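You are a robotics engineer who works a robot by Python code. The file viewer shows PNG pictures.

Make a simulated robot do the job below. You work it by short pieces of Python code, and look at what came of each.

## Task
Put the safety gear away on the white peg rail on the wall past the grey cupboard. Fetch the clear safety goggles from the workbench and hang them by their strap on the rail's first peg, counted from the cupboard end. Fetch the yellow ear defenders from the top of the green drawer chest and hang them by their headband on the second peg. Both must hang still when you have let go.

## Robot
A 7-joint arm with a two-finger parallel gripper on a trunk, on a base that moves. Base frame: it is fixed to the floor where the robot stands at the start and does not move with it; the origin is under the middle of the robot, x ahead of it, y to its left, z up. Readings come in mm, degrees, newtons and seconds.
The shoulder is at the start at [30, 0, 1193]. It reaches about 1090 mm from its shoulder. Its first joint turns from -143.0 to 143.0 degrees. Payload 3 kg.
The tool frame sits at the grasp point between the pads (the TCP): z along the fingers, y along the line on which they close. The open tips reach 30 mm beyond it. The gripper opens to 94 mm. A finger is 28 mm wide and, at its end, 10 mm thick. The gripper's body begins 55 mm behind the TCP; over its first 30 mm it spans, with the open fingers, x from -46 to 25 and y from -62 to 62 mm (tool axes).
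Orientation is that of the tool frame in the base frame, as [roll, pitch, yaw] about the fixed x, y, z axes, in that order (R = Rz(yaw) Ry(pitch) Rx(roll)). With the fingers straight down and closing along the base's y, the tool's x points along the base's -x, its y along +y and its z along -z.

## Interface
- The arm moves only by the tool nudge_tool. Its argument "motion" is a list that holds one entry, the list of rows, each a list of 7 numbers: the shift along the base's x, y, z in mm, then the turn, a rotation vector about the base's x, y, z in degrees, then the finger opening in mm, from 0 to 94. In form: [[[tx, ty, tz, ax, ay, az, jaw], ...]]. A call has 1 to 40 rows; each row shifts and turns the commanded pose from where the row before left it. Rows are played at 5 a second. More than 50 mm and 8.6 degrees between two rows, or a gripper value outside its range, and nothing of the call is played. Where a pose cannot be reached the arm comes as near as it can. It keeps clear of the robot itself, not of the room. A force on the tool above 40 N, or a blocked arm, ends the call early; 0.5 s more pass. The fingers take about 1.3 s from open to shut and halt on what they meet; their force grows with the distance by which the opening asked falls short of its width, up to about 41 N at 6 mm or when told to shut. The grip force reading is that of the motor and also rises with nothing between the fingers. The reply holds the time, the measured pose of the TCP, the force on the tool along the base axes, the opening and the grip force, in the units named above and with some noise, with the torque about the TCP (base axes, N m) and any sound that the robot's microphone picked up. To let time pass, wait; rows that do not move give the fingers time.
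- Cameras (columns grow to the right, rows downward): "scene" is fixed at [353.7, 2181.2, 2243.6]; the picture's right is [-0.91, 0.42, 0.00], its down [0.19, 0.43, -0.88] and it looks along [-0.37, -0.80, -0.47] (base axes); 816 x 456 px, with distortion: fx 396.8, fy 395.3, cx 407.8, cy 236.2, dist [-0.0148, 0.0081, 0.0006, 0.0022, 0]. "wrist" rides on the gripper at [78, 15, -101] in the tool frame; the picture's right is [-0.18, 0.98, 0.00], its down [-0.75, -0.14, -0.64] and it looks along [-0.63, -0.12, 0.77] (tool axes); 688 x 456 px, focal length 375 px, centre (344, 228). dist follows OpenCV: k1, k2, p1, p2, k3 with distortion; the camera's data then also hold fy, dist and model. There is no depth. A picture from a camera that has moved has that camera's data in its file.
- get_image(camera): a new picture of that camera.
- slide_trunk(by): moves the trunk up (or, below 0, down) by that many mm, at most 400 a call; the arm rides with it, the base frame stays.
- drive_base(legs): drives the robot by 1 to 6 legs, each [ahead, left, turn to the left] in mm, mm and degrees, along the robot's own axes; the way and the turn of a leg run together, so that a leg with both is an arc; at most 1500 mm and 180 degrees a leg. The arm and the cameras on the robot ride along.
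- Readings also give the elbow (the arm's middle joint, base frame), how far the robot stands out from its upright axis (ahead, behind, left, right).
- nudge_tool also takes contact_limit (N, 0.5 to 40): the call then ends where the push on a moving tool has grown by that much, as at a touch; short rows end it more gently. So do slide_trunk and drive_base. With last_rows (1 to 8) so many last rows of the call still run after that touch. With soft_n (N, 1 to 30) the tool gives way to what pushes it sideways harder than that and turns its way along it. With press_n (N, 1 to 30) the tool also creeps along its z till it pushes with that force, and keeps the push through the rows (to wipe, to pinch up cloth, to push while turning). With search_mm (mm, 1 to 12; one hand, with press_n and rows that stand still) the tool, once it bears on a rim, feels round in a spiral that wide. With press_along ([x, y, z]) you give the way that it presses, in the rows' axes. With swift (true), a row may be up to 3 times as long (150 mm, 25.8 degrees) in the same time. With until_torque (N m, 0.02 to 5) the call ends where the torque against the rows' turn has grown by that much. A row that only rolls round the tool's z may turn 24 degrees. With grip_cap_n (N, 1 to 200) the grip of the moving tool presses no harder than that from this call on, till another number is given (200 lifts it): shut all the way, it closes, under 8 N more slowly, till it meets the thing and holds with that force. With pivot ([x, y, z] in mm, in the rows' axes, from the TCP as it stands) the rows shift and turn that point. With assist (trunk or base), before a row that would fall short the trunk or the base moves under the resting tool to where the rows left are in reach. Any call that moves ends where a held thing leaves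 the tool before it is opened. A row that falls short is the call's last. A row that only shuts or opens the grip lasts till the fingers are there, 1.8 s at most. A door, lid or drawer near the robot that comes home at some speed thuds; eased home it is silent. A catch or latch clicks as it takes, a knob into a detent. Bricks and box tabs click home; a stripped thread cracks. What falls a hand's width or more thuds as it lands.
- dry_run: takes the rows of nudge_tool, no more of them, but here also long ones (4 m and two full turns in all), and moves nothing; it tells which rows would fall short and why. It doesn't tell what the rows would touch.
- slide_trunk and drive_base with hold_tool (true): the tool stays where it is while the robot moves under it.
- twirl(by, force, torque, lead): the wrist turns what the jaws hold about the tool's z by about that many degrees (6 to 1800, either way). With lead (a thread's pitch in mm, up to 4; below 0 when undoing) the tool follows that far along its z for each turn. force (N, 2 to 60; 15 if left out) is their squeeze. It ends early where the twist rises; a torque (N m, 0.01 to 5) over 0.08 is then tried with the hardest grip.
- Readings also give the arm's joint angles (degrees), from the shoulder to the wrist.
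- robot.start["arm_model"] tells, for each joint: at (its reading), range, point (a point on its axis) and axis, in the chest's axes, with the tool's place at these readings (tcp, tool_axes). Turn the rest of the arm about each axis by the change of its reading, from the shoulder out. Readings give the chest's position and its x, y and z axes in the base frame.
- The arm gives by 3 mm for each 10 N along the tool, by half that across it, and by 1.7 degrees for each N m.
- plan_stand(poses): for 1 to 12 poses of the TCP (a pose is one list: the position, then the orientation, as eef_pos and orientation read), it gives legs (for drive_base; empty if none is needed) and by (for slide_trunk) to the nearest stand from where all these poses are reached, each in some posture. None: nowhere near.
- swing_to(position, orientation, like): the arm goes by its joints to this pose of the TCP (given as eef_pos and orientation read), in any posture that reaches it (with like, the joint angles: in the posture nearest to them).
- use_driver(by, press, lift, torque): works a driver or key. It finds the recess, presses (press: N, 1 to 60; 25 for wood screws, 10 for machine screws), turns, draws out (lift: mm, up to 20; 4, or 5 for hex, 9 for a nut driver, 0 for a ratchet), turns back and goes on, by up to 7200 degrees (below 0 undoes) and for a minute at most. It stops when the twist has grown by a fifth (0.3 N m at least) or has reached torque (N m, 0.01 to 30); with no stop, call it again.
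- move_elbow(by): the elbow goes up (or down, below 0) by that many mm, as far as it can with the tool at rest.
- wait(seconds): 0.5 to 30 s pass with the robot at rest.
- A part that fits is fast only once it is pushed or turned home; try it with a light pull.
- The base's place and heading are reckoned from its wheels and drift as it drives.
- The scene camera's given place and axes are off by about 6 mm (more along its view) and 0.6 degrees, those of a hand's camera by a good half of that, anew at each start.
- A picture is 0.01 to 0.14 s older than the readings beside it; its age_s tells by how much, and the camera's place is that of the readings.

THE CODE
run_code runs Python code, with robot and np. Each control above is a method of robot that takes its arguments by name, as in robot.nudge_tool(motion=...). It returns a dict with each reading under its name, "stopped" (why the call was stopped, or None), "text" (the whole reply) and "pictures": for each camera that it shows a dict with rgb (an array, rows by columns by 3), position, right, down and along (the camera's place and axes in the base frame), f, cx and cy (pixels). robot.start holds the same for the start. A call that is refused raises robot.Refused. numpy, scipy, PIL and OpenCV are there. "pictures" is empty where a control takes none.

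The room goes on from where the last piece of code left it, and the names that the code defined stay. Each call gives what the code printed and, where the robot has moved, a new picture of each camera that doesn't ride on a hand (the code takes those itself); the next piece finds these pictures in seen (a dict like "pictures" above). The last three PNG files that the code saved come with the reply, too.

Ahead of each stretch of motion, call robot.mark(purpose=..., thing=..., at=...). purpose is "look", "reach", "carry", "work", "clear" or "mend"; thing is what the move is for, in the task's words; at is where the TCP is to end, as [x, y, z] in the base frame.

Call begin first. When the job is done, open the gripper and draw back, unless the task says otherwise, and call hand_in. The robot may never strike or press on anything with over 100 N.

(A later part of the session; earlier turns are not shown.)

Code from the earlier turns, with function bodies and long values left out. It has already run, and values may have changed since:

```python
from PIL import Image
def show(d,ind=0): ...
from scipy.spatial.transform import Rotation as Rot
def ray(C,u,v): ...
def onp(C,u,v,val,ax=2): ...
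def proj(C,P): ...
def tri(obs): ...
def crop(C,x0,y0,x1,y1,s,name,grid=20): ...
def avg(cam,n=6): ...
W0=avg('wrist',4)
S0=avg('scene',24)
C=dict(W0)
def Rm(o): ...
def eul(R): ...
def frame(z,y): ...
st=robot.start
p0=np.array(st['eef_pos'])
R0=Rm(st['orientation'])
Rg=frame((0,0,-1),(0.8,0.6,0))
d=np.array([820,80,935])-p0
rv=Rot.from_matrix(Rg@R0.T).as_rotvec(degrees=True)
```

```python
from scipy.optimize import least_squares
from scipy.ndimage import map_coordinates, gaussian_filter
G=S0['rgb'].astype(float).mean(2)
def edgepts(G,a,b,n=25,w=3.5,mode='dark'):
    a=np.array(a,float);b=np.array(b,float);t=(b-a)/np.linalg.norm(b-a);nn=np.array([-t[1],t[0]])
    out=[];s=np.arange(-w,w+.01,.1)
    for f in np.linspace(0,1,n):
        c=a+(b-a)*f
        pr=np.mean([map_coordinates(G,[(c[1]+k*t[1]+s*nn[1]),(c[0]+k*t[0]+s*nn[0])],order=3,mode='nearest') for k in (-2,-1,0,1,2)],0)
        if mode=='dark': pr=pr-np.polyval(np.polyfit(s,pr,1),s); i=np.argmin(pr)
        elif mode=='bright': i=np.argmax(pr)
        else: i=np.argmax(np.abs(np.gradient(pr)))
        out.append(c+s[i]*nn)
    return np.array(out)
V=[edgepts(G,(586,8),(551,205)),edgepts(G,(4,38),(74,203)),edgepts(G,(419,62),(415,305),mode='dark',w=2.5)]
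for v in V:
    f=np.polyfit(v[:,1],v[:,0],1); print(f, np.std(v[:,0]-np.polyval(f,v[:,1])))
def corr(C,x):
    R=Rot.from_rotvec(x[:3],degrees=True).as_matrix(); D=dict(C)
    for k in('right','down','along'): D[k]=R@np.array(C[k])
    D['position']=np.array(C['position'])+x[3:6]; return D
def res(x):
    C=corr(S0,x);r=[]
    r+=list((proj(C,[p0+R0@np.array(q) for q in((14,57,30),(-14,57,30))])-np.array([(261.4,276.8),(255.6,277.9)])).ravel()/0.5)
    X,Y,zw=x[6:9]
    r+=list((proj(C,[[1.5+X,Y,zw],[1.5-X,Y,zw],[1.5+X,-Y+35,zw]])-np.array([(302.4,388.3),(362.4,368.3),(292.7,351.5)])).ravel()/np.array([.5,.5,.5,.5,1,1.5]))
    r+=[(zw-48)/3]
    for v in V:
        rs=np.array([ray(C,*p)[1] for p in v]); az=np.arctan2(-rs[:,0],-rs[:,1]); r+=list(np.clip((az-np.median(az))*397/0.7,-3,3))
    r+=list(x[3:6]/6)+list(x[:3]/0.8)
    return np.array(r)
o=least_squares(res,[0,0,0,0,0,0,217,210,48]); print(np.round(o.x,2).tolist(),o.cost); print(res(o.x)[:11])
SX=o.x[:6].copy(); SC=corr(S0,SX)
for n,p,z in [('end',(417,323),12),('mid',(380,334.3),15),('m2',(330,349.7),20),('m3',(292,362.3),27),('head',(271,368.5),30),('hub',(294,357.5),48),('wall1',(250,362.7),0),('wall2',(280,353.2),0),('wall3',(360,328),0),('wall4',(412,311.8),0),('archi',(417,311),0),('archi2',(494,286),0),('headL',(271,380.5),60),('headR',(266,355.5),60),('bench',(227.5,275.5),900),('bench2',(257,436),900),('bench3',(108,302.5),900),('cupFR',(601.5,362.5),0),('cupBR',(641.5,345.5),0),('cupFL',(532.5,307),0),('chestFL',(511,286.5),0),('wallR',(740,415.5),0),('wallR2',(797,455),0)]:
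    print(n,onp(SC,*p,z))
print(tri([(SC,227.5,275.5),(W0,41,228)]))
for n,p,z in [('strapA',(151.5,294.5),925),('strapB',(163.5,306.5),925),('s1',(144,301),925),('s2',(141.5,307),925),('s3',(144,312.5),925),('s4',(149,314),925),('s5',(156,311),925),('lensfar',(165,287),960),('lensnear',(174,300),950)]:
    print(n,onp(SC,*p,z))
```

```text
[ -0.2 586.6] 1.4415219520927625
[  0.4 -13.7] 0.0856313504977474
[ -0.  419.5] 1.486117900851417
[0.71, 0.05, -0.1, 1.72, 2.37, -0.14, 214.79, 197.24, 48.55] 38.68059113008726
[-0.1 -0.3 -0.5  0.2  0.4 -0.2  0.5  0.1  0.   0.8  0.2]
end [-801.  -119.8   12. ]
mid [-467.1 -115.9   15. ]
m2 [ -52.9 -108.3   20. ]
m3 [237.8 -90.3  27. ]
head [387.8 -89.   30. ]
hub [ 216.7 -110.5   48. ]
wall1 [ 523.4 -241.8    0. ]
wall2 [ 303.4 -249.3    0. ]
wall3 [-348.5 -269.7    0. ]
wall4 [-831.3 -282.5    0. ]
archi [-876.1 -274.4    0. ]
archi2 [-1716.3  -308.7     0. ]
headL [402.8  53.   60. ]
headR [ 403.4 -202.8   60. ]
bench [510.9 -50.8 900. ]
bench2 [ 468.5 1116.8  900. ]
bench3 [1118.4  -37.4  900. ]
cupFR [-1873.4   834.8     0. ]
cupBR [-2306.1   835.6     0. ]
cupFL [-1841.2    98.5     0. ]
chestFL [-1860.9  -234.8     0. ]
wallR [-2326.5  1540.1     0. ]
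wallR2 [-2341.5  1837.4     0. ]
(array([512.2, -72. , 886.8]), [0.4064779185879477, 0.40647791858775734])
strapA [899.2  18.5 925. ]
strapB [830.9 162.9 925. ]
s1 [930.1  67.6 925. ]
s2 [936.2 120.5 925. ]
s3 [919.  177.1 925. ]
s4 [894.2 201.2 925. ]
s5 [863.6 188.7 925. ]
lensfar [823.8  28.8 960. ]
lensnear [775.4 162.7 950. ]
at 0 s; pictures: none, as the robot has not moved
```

```python
def dr(P,R,p=None,Rc=None):
    p=p0 if p is None else p; Rc=R0 if Rc is None else Rc
    d=np.array(P)-p; rv=Rot.from_matrix(R@Rc.T).as_rotvec(degrees=True)
    return robot.dry_run(motion=[[list(map(float,list(d)+list(rv)+[94]))]])['text']
for fw in (70,90):
  for tz in (-100,-180,-260):
    for P in ([815,70,925],[840,70,925],[840,70,1020]):
        print(fw,tz,P,dr(np.array(P)-[fw,0,tz],Rg)[:110])
crop(S0,132,280,182,322,24,'a.png',5)
```

```text
70 -100 [815, 70, 925] every row is in reach
70 -100 [840, 70, 925] would fall short: row 1 (row 1: the arm can't take that pose from this posture; short by 11.0 mm and 1.0 degre
70 -100 [840, 70, 1020] would fall short: row 1 (row 1: the arm can't take that pose from this posture; short by 11.0 mm and 1.0 degre
70 -180 [815, 70, 925] every row is in reach
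70 -180 [840, 70, 925] would fall short: row 1 (row 1: the arm can't take that pose from this posture; short by 9.0 mm and 1.0 degree
70 -180 [840, 70, 1020] would fall short: row 1 (row 1: joint 6 at its end (1 is at the shoulder); short by 22.0 mm and 2.0 degrees; n
70 -260 [815, 70, 925] every row is in reach
70 -260 [840, 70, 925] would fall short: row 1 (row 1: the arm can't take that pose from this posture; short by 19.0 mm and 2.0 degre
70 -260 [840, 70, 1020] would fall short: row 1 (row 1: joint 6 at its end (1 is at the shoulder); short by 45.0 mm and 5.0 degrees; n
90 -100 [815, 70, 925] every row is in reach
90 -100 [840, 70, 925] every row is in reach
90 -100 [840, 70, 1020] every row is in reach
90 -180 [815, 70, 925] every row is in reach
90 -180 [840, 70, 925] every row is in reach
90 -180 [840, 70, 1020] every row is in reach
90 -260 [815, 70, 925] every row is in reach
90 -260 [840, 70, 925] every row is in reach
90 -260 [840, 70, 1020] would fall short: row 1 (row 1: joint 6 at its end (1 is at the shoulder); short by 19.0 mm and 2.0 degrees; t
at 0 s; pictures: scene, a.png
```

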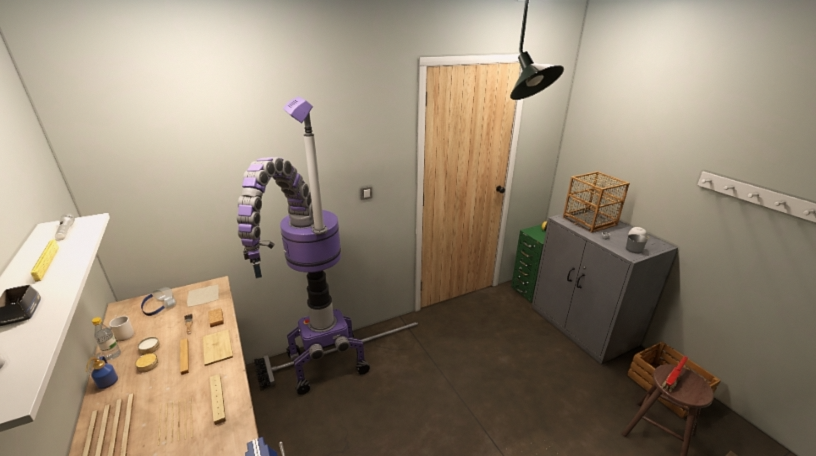

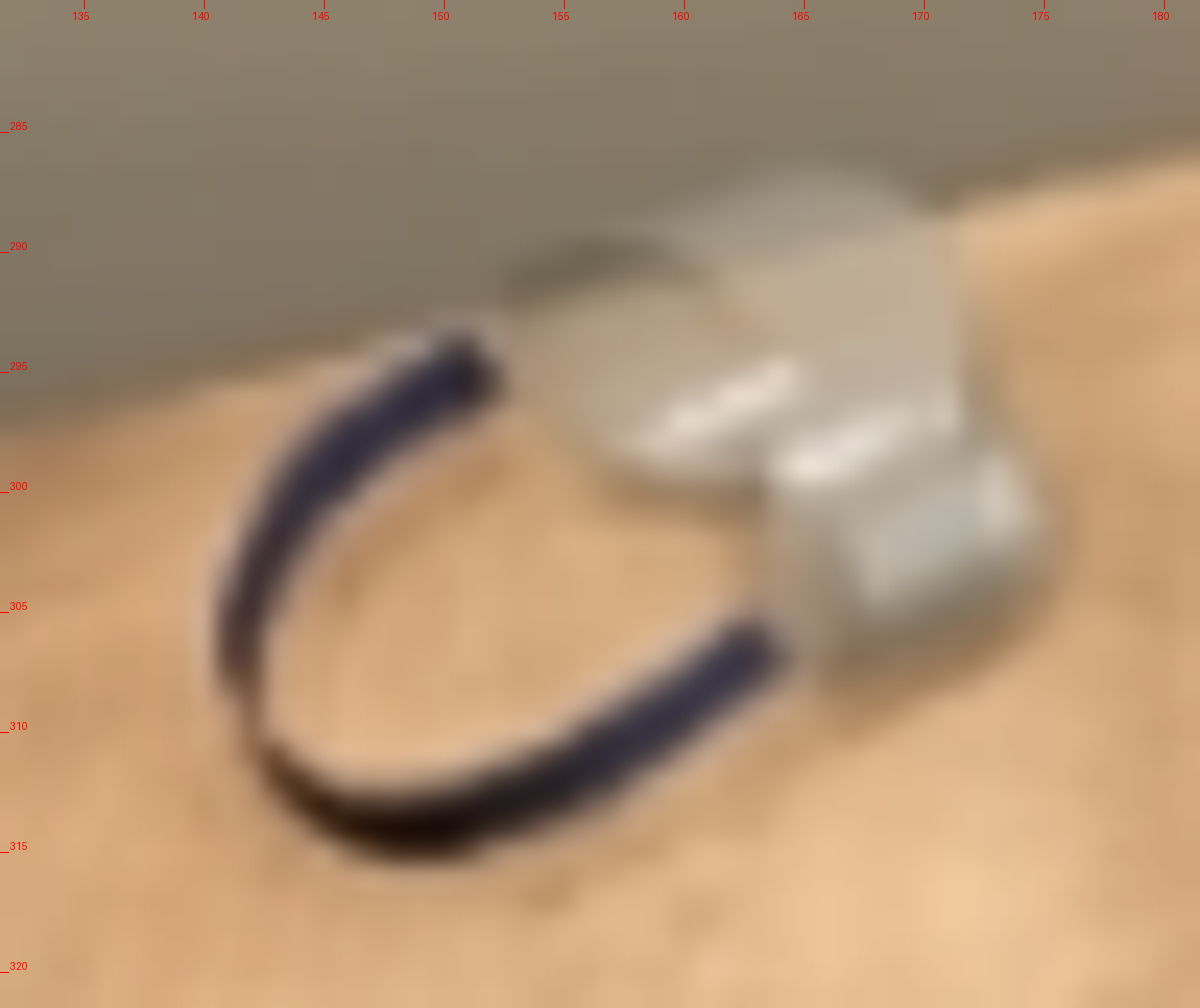

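```python
from scipy.interpolate import CubicSpline, PchipInterpolator
from scipy.spatial.transform import Slerp
cur={}
def upd(r,quiet=False):
    cur['p']=np.array(r['eef_pos'],float);cur['R']=Rm(r['orientation']);cur['r']=r
    if not quiet: print(r['text'].replace('\n',' | '))
    return r
def rows_for(wps,jaw0,step=35,astep=6.5,p=None,R=None):
    # wps: list of (P,R,jaw); smooth, eased path
    p=cur['p'] if p is None else p; R=cur['R'] if R is None else R
    Ps=np.array([p]+[w[0] for w in wps],float); Rs=Rot.from_matrix([R]+[w[1] for w in wps]); Js=[jaw0]+[w[2] for w in wps]
    L=[max(np.linalg.norm(Ps[i+1]-Ps[i])/step,np.degrees((Rs[i+1]*Rs[i].inv()).magnitude())/astep,0.3) for i in range(len(wps))]
    T=np.r_[0,np.cumsum(L)]; f=PchipInterpolator(T,Ps); sl=Slerp(T,Rs)
    n=int(np.ceil(T[-1]))+1
    while True:
        w=np.ones(n)
        if n>=4: w[0]=w[-1]=.5
        t=np.r_[0,np.cumsum(w)]/w.sum()*T[-1]; t[-1]=T[-1]; t=np.minimum(t,T[-1])
        P=f(t);Q=sl(t);J=np.interp(t,T,Js)
        rows=[list(P[i+1]-P[i])+list((Q[i+1]*Q[i].inv()).as_rotvec(degrees=True))+[J[i+1]] for i in range(n)]
        A=np.array(rows)
        if np.linalg.norm(A[:,:3],axis=1).max()<49 and np.linalg.norm(A[:,3:6],axis=1).max()<8.4: break
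        n+=1
    return [[round(float(v),3) for v in r] for r in rows]
def go(wps,jaw0,step=35,astep=6.5,dry=True,**kw):
    rows=rows_for(wps,jaw0,step,astep)
    if dry and 'assist' not in kw:
        t=robot.dry_run(motion=[rows])['text']
        if 'every row is in reach' not in t: print('NOT MOVED:',t); return None
    return upd(robot.nudge_tool(motion=[rows],**kw))
robot.mark(purpose='reach',thing='clear safety goggles',at=[815,70,930])
upd(robot.drive_base(legs=[[90,0,0]]))
upd(robot.slide_trunk(by=-100))
Rg=frame((0,0,-1),(0.85,0.53,0))
Gp=np.array([820,65,930.])
A=Gp+190*Rg[:,0]+[0,0,170]
go([(A,Rg,94)],94)
W1=avg('wrist',4); crop(W1,0,0,688,456,2,'w1.png',40)
```

```text
clock: 1.6 | eef_pos: [434.3, 378.2, 1175.5] | orientation: [-179.8, -0.1, -179.9] | ft_force: [-0.7, -0.9, -1.2] | torque: [0.01, -0.03, 0.01] | gripper_width: 94.0 | grip_force: 0.1 | joint angles: [-53.4, 11.6, 4.4, 25.3, -10.4, 14.8, 55.8] | elbow: [354.1, 259.2, 1590.4] | trunk travel left (down, up): [-285.0, 105.0] | robot x, y, heading: [89.7, 2.0, -0.1] | stands out: [410.0, 276.0, 445.0, 236.0] | chest position: [91.9, 3.1, 1277.6] | chest axes: [[1.0, 0.0011, -0.0015], [-0.0012, 1.0, -0.003], [0.0015, 0.003, 1.0]]
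clock: 3.3 | eef_pos: [434.0, 378.7, 1075.5] | orientation: [-179.8, -0.1, -179.9] | ft_force: [-0.6, 0.2, -0.4] | torque: [0.02, 0.02, -0.03] | gripper_width: 94.0 | grip_force: 0.1 | joint angles: [-53.5, 11.5, 4.5, 25.2, -10.5, 14.9, 55.9] | elbow: [354.5, 257.0, 1489.2] | trunk travel left (down, up): [-185.0, 205.0] | robot x, y, heading: [89.6, 2.0, -0.1] | stands out: [410.0, 276.0, 445.0, 236.0] | chest position: [91.7, 3.7, 1177.9] | chest axes: [[1.0, 0.0012, -0.0016], [-0.0012, 1.0, -0.0031], [0.0016, 0.0031, 1.0]]
clock: 6.6 | eef_pos: [716.9, 223.2, 1100.4] | orientation: [179.9, 0.1, 122.0] | ft_force: [-0.3, 1.0, -0.7] | torque: [-0.02, 0.0, -0.05] | gripper_width: 94.0 | grip_force: 0.0 | joint angles: [-29.5, 18.4, 6.9, 12.6, -8.1, 24.5, 78.5] | elbow: [520.2, 150.6, 1442.5] | joints allow a turn about the tool's z of: [90.0, -250.0] | trunk travel left (down, up): [-185.0, 205.0] | robot x, y, heading: [89.6, 2.0, -0.1] | stands out: [691.0, 276.0, 322.0, 236.0] | chest position: [93.0, 2.3, 1176.0] | chest axes: [[1.0, 0.0012, -0.0028], [-0.0012, 1.0, -0.002], [0.0028, 0.002, 1.0]]
at 7 s; pictures: scene, w1.png
```

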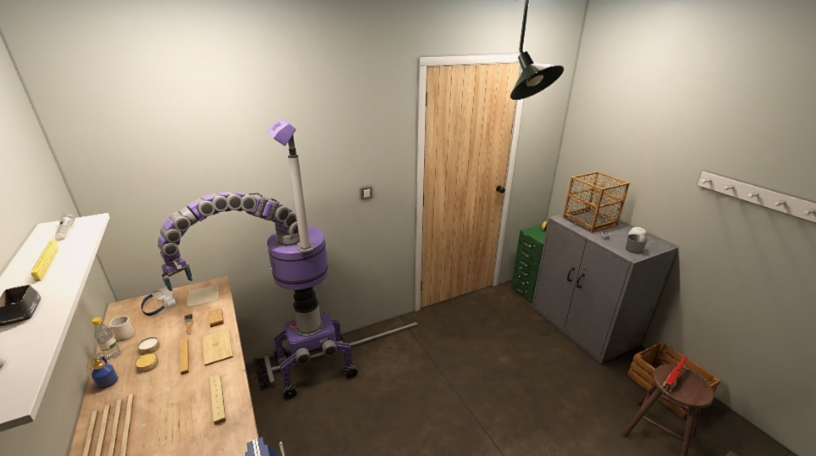

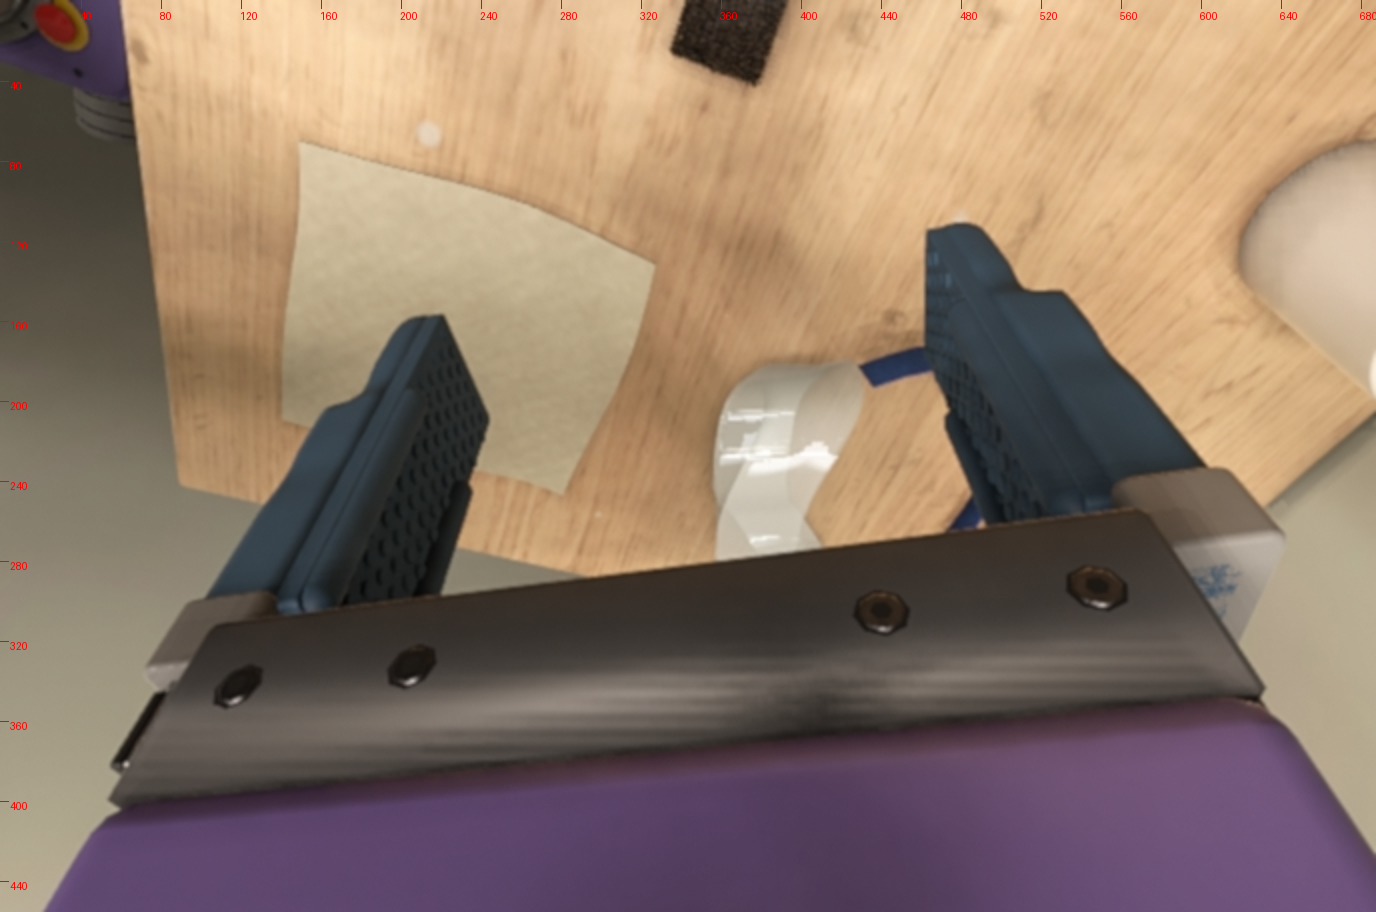

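```python
B=Gp+45*Rg[:,0]+[0,0,135]
go([(B,Rg,94)],94)
W2=avg('wrist',4); crop(W2,0,0,688,456,2,'w2.png',40); crop(W2,310,40,570,280,5,'a.png',10); crop(W1,330,150,520,290,6,'b.png',10)
```

```text
clock: 8.3 | eef_pos: [797.2, 106.0, 1064.2] | orientation: [-180.0, 0.0, 122.0] | ft_force: [-0.2, 0.4, 0.4] | torque: [-0.02, -0.05, -0.02] | gripper_width: 94.0 | grip_force: 0.0 | joint angles: [-25.8, 23.5, 11.7, 6.0, -7.6, 28.0, 62.4] | elbow: [577.7, 86.4, 1372.3] | joints allow a turn about the tool's z of: [110.0, -250.0] | trunk travel left (down, up): [-185.0, 205.0] | robot x, y, heading: [89.7, 2.0, -0.1] | stands out: [768.0, 276.0, 236.0, 236.0] | chest position: [93.4, 1.8, 1176.8] | chest axes: [[1.0, 0.0013, -0.0031], [-0.0013, 1.0, -0.0014], [0.0031, 0.0014, 1.0]]
at 8 s; pictures: scene, w2.png, a.png, b.png
```

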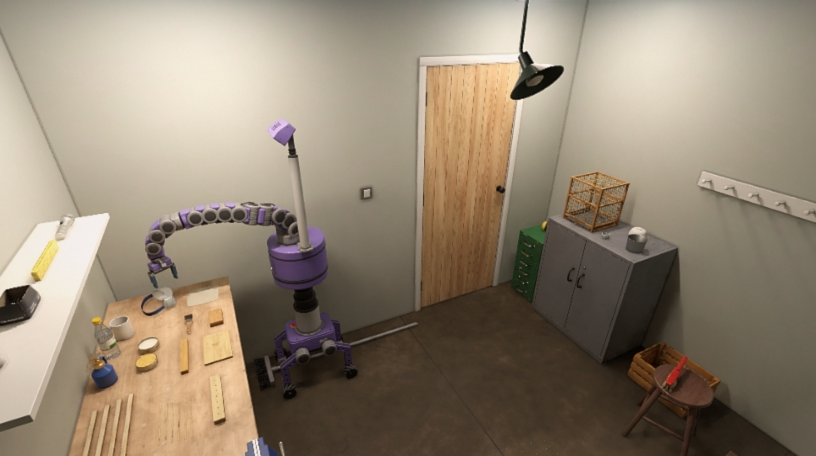

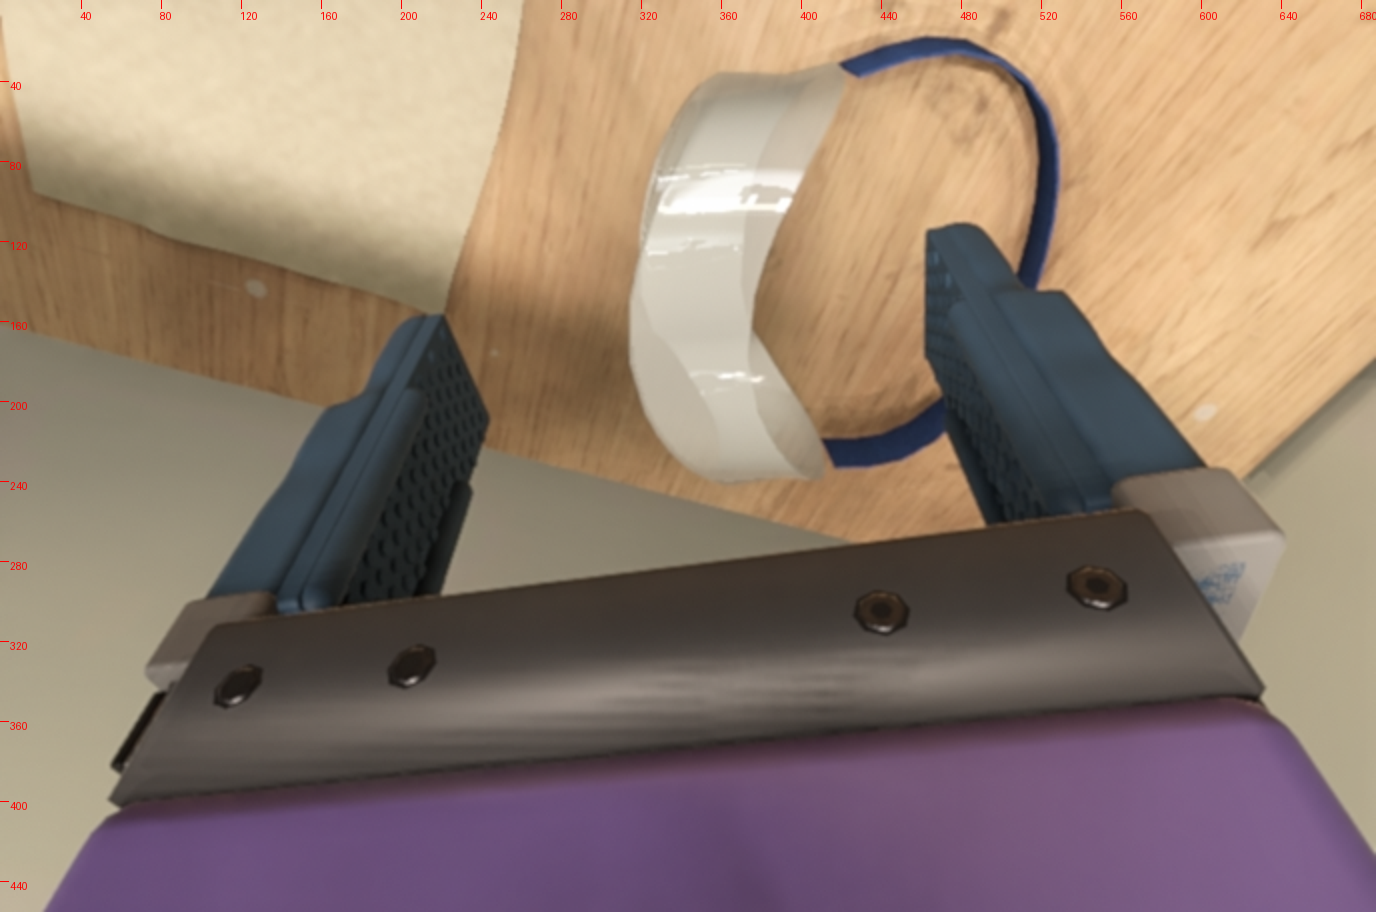

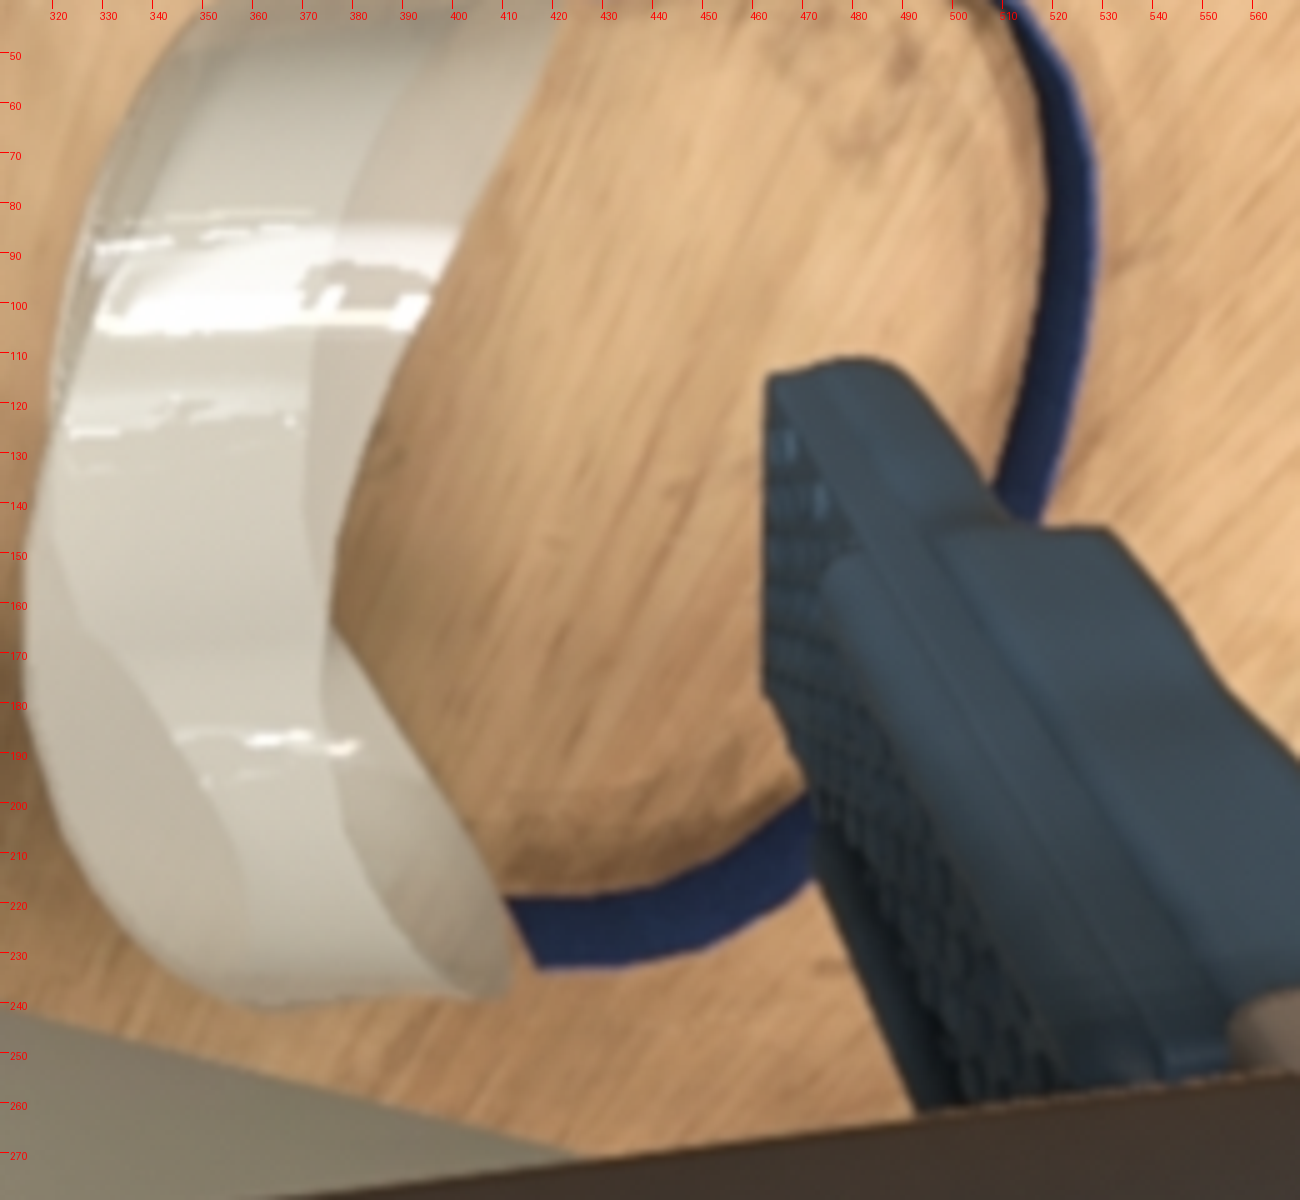

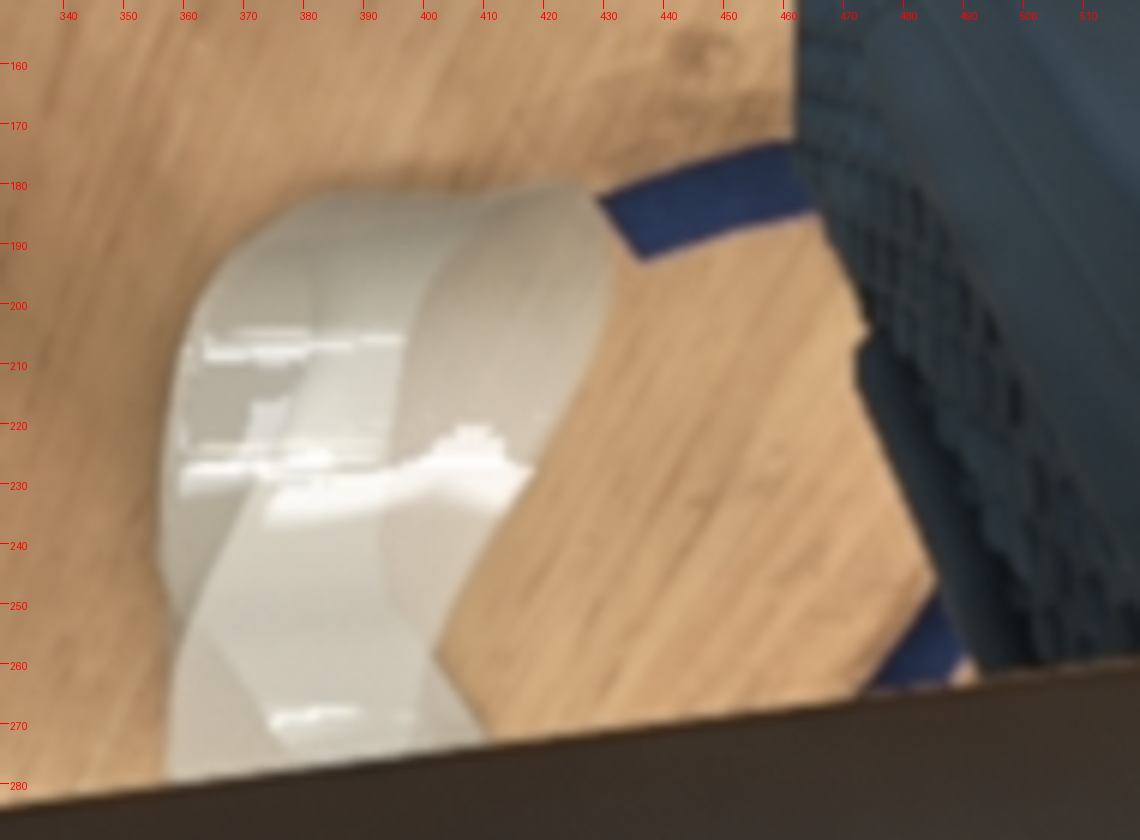

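```python
crop(W2,310,5,540,125,6,'a.png',10)
print('spot',tri([(W1,299.5,257),(W2,247,176)]))
print('paper',tri([(W1,281,247),(W2,221,157)]), tri([(W1,141,209),(W2,16,95)]))
print('knot',tri([(W1,447,159),(W2,440,11)]))
print('B low',tri([(W1,429,182.5),(W2,419,32)]))
print('B up',tri([(W1,436,193.3),(W2,428.5,38.5)]))
print('A',tri([(SC,151.5,294.8),(W2,413.5,226)]), onp(W2,410.5,219,910),onp(W2,417,233,925))
print('B',tri([(SC,163.5,306.3),(W2,424,35)]))
print('corner',onp(W1,90,242,887))
for z in (935,945,955):
    print(z,[onp(W2,*p,z) for p in [(320,135),(320,145),(326,165),(376,160),(378,140),(395,100)]])
    print('   ',[onp(W1,*p,z) for p in [(360,250),(362,254),(402,258),(418,228)]])
print([onp(W2,*p,888) for p in [(518,80),(516,110),(508,138),(471,198),(440,217),(376,164)]])
print([onp(W2,*p,904) for p in [(529,80),(527,110),(518,143),(472,216),(440,232)]])
```

```text
spot (array([754.4, -15.3, 883. ]), [0.6823452061185323, 0.6823452061185613])
paper (array([729.7,  -3.2, 886.5]), [0.2910992624624909, 0.29109926246260737]) (array([575.2,  -8.8, 882. ]), [0.3426534564981034, 0.34265345649796])
knot (array([851.8, 158.3, 872.1]), [2.804313416250664, 2.8043134162505763])
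B low (array([834.7, 144.8, 904.8]), [0.8087245852926832, 0.8087245852924398])
B up (array([837.1, 146.5, 923.6]), [0.9499793308658305, 0.949979330865936])
A (array([901.2,   9.6, 917.1]), [0.9253801997098466, 0.925380199709969]) [897.6  11.2 910. ] [902.4   9.6 925. ]
B (array([835. , 145.5, 914.9]), [0.2263358122441193, 0.22633581224398194])
corner [525.2 -74.3 887. ]
935 [array([795.2,  69.5, 935. ]), array([797.6,  62.6, 935. ]), array([806.6,  49.4, 935. ]), array([837.8,  65.9, 935. ]), array([832.7,  80.3, 935. ]), array([831.2, 109. , 935. ])]
    [array([796.8,  66.8, 935. ]), array([800.8,  62.5, 935. ]), array([840.3,  71.9, 935. ]), array([836.3, 112.5, 935. ])]
945 [array([794.1,  74.3, 945. ]), array([796.4,  67.7, 945. ]), array([805. ,  55.1, 945. ]), array([834.8,  70.9, 945. ]), array([830. ,  84.6, 945. ]), array([828.5, 112.1, 945. ])]
    [array([792.8,  75.3, 945. ]), array([796.6,  71.2, 945. ]), array([834.7,  80.3, 945. ]), array([830.9, 119.4, 945. ])]
955 [array([792.9,  79.1, 955. ]), array([795.1,  72.8, 955. ]), array([803.3,  60.8, 955. ]), array([831.8,  75.8, 955. ]), array([827.2,  88.9, 955. ]), array([825.8, 115.2, 955. ])]
    [array([788.8,  83.9, 955. ]), array([792.5,  79.9, 955. ]), array([829.1,  88.7, 955. ]), array([825.4, 126.3, 955. ])]
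[array([920.7, 140.3, 888. ]), array([933.8, 121.2, 888. ]), array([942.6,  99.7, 888. ]), array([948.4,  38.4, 888. ]), array([933.6,   9. , 888. ]), array([853.4,  39.1, 888. ])]
[array([919. , 145.4, 904. ]), array([931.7, 127.5, 904. ]), array([942.4, 103.7, 904. ]), array([950. ,  30.2, 904. ]), array([933.2,   3.5, 904. ])]
at 8 s; pictures: a.png
```

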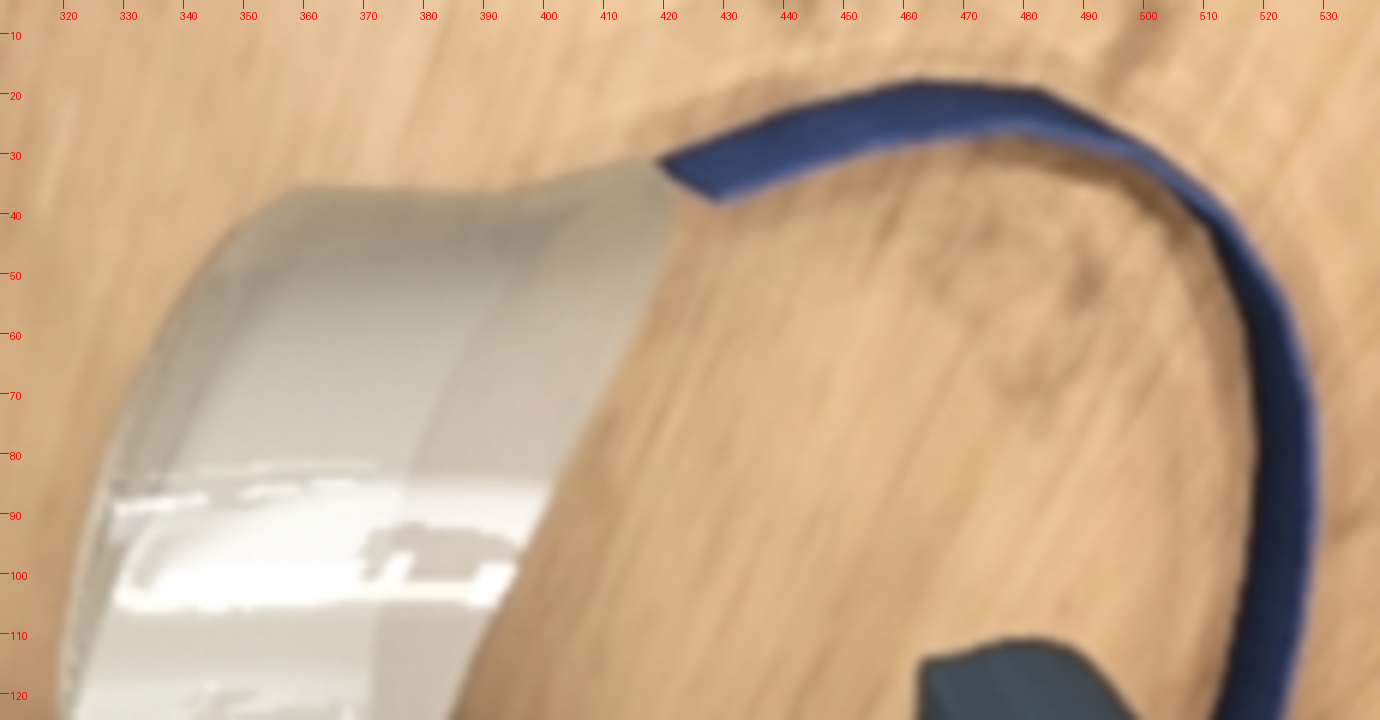

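```python
from PIL import ImageDraw
def overlay(C,box,s,curves,name,gamma=1):
    x0,y0,x1,y1=box
    rgb=(255*(C['rgb']/255.)**gamma).astype(np.uint8)
    im=Image.fromarray(rgb).crop(box).resize(((x1-x0)*s,(y1-y0)*s),Image.BICUBIC); d=ImageDraw.Draw(im)
    for P,col in curves:
        q=(proj(C,P)-[x0,y0]+.5)*s
        if len(q)==1: d.ellipse([q[0,0]-3,q[0,1]-3,q[0,0]+3,q[0,1]+3],outline=col)
        else: d.line([tuple(a) for a in q],fill=col,width=1)
    im.save(name); return im
def onplane(C,u,v,P0,n):
    o,r=ray(C,u,v); return o+r*((np.array(P0)-o)@n)/(r@n)
M=np.array([868.5,77.8,915]);uh=np.array([.9015,.4325,0]);vh=np.array([-.4325,.9015,0]);zh=np.array([0,0,1.])
upper=[(428.5,38),(452,29),(478,25.5),(498,30),(513,40),(523,54),(528,75),(528,95),(525,118),(517,143),(472,215),(450,229.5),(435,232.5),(417,233)]
lower=[(419.5,32),(440,23),(462,18),(483,20),(511,42),(517,60),(518.5,80),(516,110),(508,138),(471,198),(455,210),(440,217),(425,219),(410.5,219)]
cs=[]
for t,col in ((0,'red'),(9,'lime'),(16,'cyan')):
    n=np.sin(np.radians(t))*uh+np.cos(np.radians(t))*zh
    U=np.array([onplane(W2,*p,M+9*n,n) for p in upper]);L=np.array([onplane(W2,*p,M-9*n,n) for p in lower])
    cs+=[(U,col),(L,col)]
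    print(t);print(((U-M)@np.stack([uh,vh,zh],1)).T);print(((L-M)@np.stack([uh,vh,zh],1)).T)
overlay(SC,(132,280,182,322),24,cs,'a.png')
overlay(W1,(400,150,520,290),7,cs,'b.png')
```

```text
0
[[  0.4  13.7  28.5  40.6  50.5  58.2  64.2  67.2  69.   67.7  45.2  28.9  16.5   1.3]
 [ 75.8  79.6  80.3  77.1  71.   62.5  49.7  36.8  20.9   2.4 -60.8 -75.1 -77.6 -77. ]
 [  9.    9.    9.    9.    9.    9.    9.    9.    9.    9.    9.    9.    9.    9. ]]
[[ -2.1  10.3  23.6  36.7  56.6  62.8  66.7  69.6  68.4  48.5  36.4  24.1  11.   -1.8]
 [ 75.2  79.4  81.2  79.1  65.   53.6  40.4  19.   -2.8 -56.8 -68.7 -75.5 -76.8 -75.9]
 [ -9.   -9.   -9.   -9.   -9.   -9.   -9.   -9.   -9.   -9.   -9.   -9.   -9.   -9. ]]
9
[[  0.4  14.2  30.   43.   53.8  62.4  69.1  72.5  74.5  73.   48.   30.4  17.2   1.3]
 [ 75.8  79.1  79.3  75.5  68.7  59.6  45.8  32.1  15.4  -3.9 -66.9 -79.2 -79.9 -77.1]
 [  9.1   6.9   4.4   2.3   0.6  -0.8  -1.8  -2.4  -2.7  -2.5   1.5   4.3   6.4   8.9]]
[[ -2.2  10.7  24.6  38.6  60.4  67.3  71.6  74.9  73.6  51.5  38.4  25.2  11.4  -1.9]
 [ 75.3  79.   80.3  77.7  62.4  50.2  36.2  13.6  -9.  -62.9 -73.5 -78.9 -78.4 -75.7]
 [ -8.8 -10.8 -13.  -15.2 -18.7 -19.8 -20.5 -21.  -20.8 -17.3 -15.2 -13.1 -10.9  -8.8]]
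16
[[  0.3  14.6  31.2  45.   56.8  66.2  73.6  77.4  79.6  78.   50.5  31.6  17.7   1.3]
 [ 75.8  78.7  78.4  74.   66.7  56.9  42.3  27.8  10.3  -9.7 -72.2 -82.7 -81.7 -77. ]
 [  9.3   5.2   0.4  -3.6  -6.9  -9.6 -11.7 -12.8 -13.5 -13.   -5.1   0.3   4.3   9. ]]
[[ -2.2  11.1  25.6  40.4  63.9  71.5  76.3  79.9  78.4  54.2  40.1  26.2  11.8  -1.9]
 [ 75.3  78.6  79.5  76.5  59.9  47.   32.2   8.6 -14.9 -68.5 -78.  -81.9 -79.9 -75.7]
 [ -8.7 -12.5 -16.7 -21.  -27.7 -29.9 -31.2 -32.3 -31.8 -24.9 -20.9 -16.9 -12.8  -8.8]]
at 8 s; pictures: a.png, b.png
```

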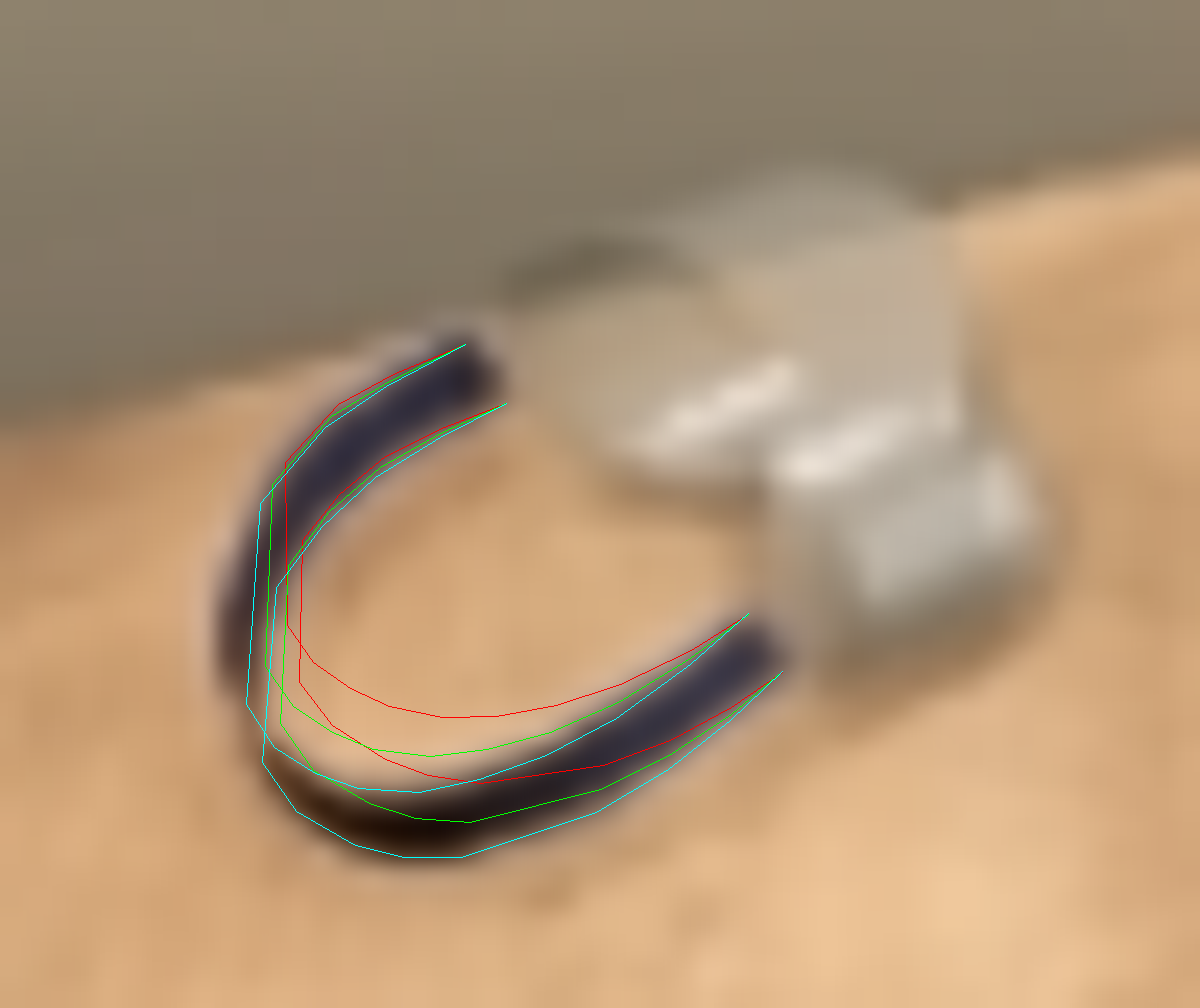

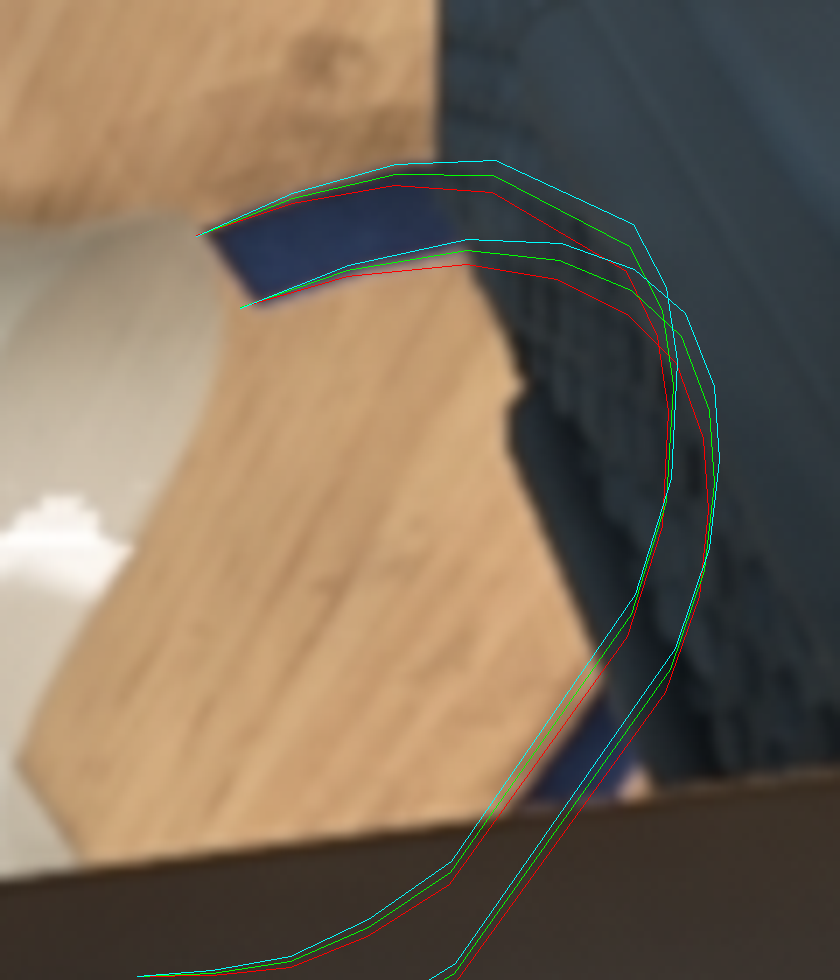

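```python
Rg=frame((0,0,-1),uh)
Gp=M-51*uh; Gp[2]=926
robot.mark(purpose='reach',thing='clear safety goggles',at=Gp.round().tolist())
go([(Gp+[0,0,75]+4*Rg[:,0],Rg,82),(Gp,Rg,80)],94,step=25)
W3=avg('wrist',3); crop(W3,0,0,688,456,2,'w3.png',40)
```

```text
clock: 10.2 | eef_pos: [829.6, 57.7, 962.9] | orientation: [177.7, 0.5, 115.9] | ft_force: [0.4, 1.2, 0.9] | torque: [-0.04, 0.0, 0.0] | gripper_width: 84.6 | grip_force: 0.0 | joint angles: [-23.5, 28.5, 13.1, 3.4, -1.4, 26.0, 61.5] | elbow: [603.0, 64.6, 1281.2] | joints allow a turn about the tool's z of: [110.0, -250.0] | trunk travel left (down, up): [-185.0, 205.0] | robot x, y, heading: [89.5, 1.9, -0.1] | stands out: [798.0, 276.0, 237.0, 236.0] | chest position: [92.0, 1.4, 1175.8] | chest axes: [[1.0, 0.001, -0.0026], [-0.001, 1.0, -0.0014], [0.0026, 0.0014, 1.0]] | stops so far: 1, the hardest at 48 N | stopped in row 8: the force on the tool passed its limit at 48 N (the readings are from after the stop); the commanded pose is now the measured one
at 11 s; hardest force stop 48 N; pictures: scene, w3.png
```

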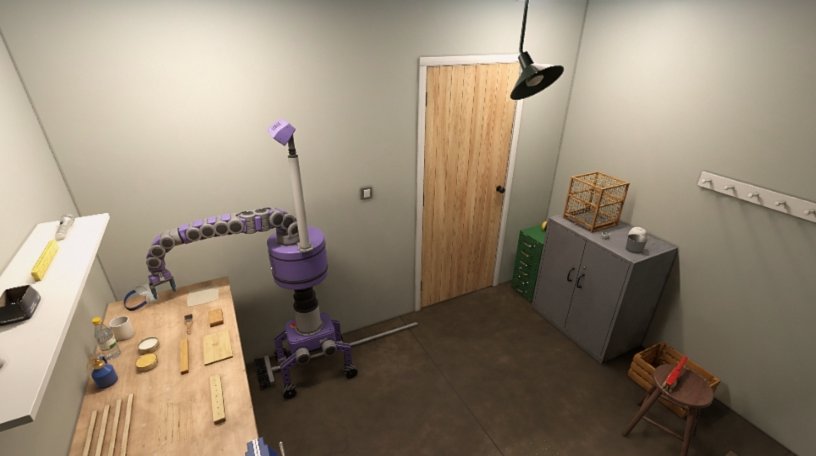

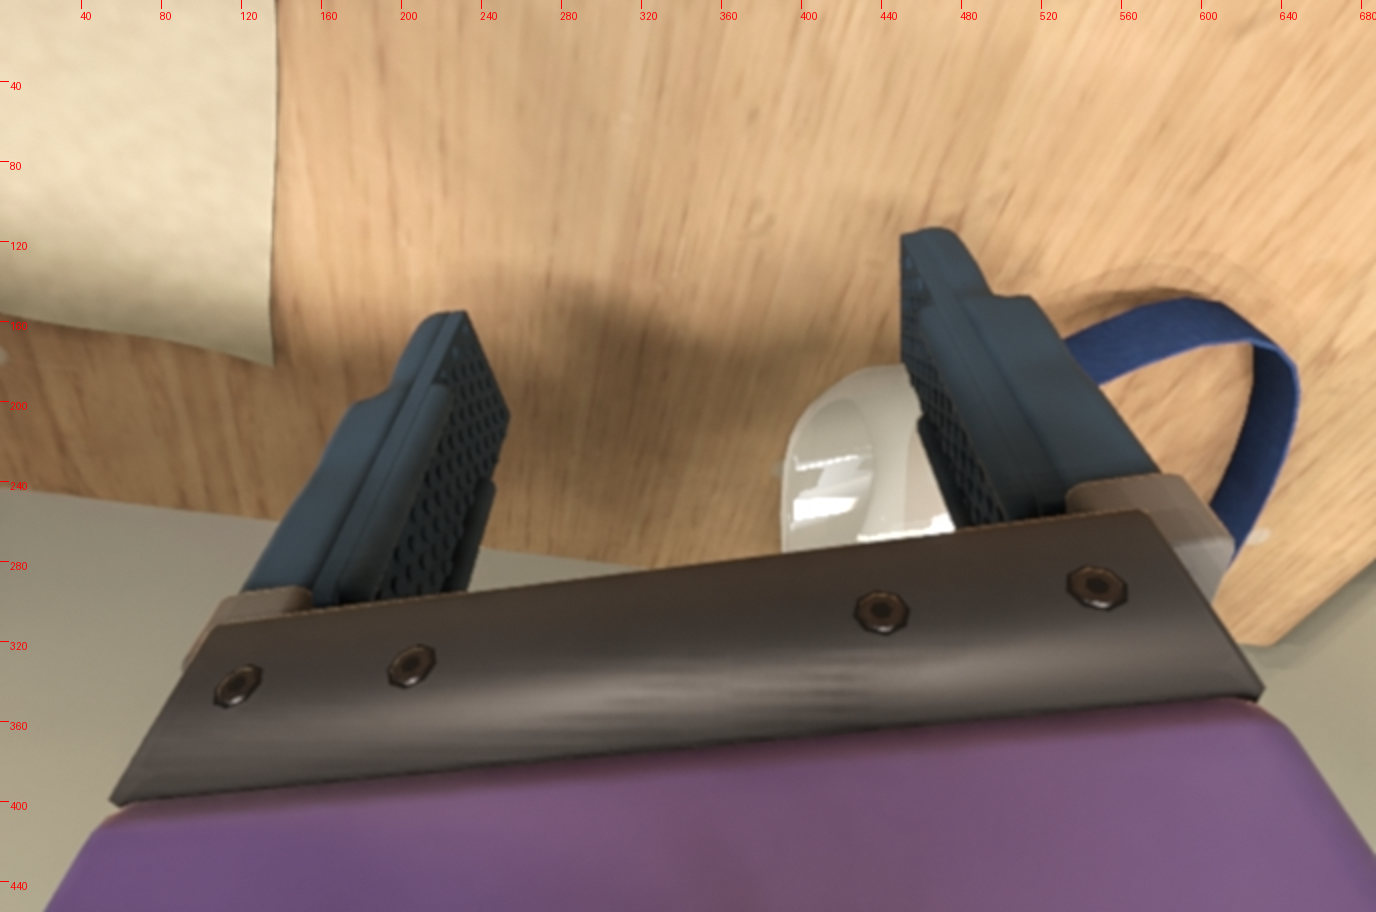

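```python
S1=corr(avg('scene',16),SX)
crop(S1,112,272,182,322,18,'a.png',5)
crop(W3,370,130,688,340,4,'b.png',10)
print([onp(W3,*p,883) for p in [(635,322),(330,283),(10,246),(688,280)]])
```

```text
[array([1123.4,  -55. ,  883. ]), array([858.6, -64.4, 883. ]), array([653.7, -75.3, 883. ]), array([1123.5,   -0.8,  883. ])]
at 11 s; pictures: a.png, b.png
```

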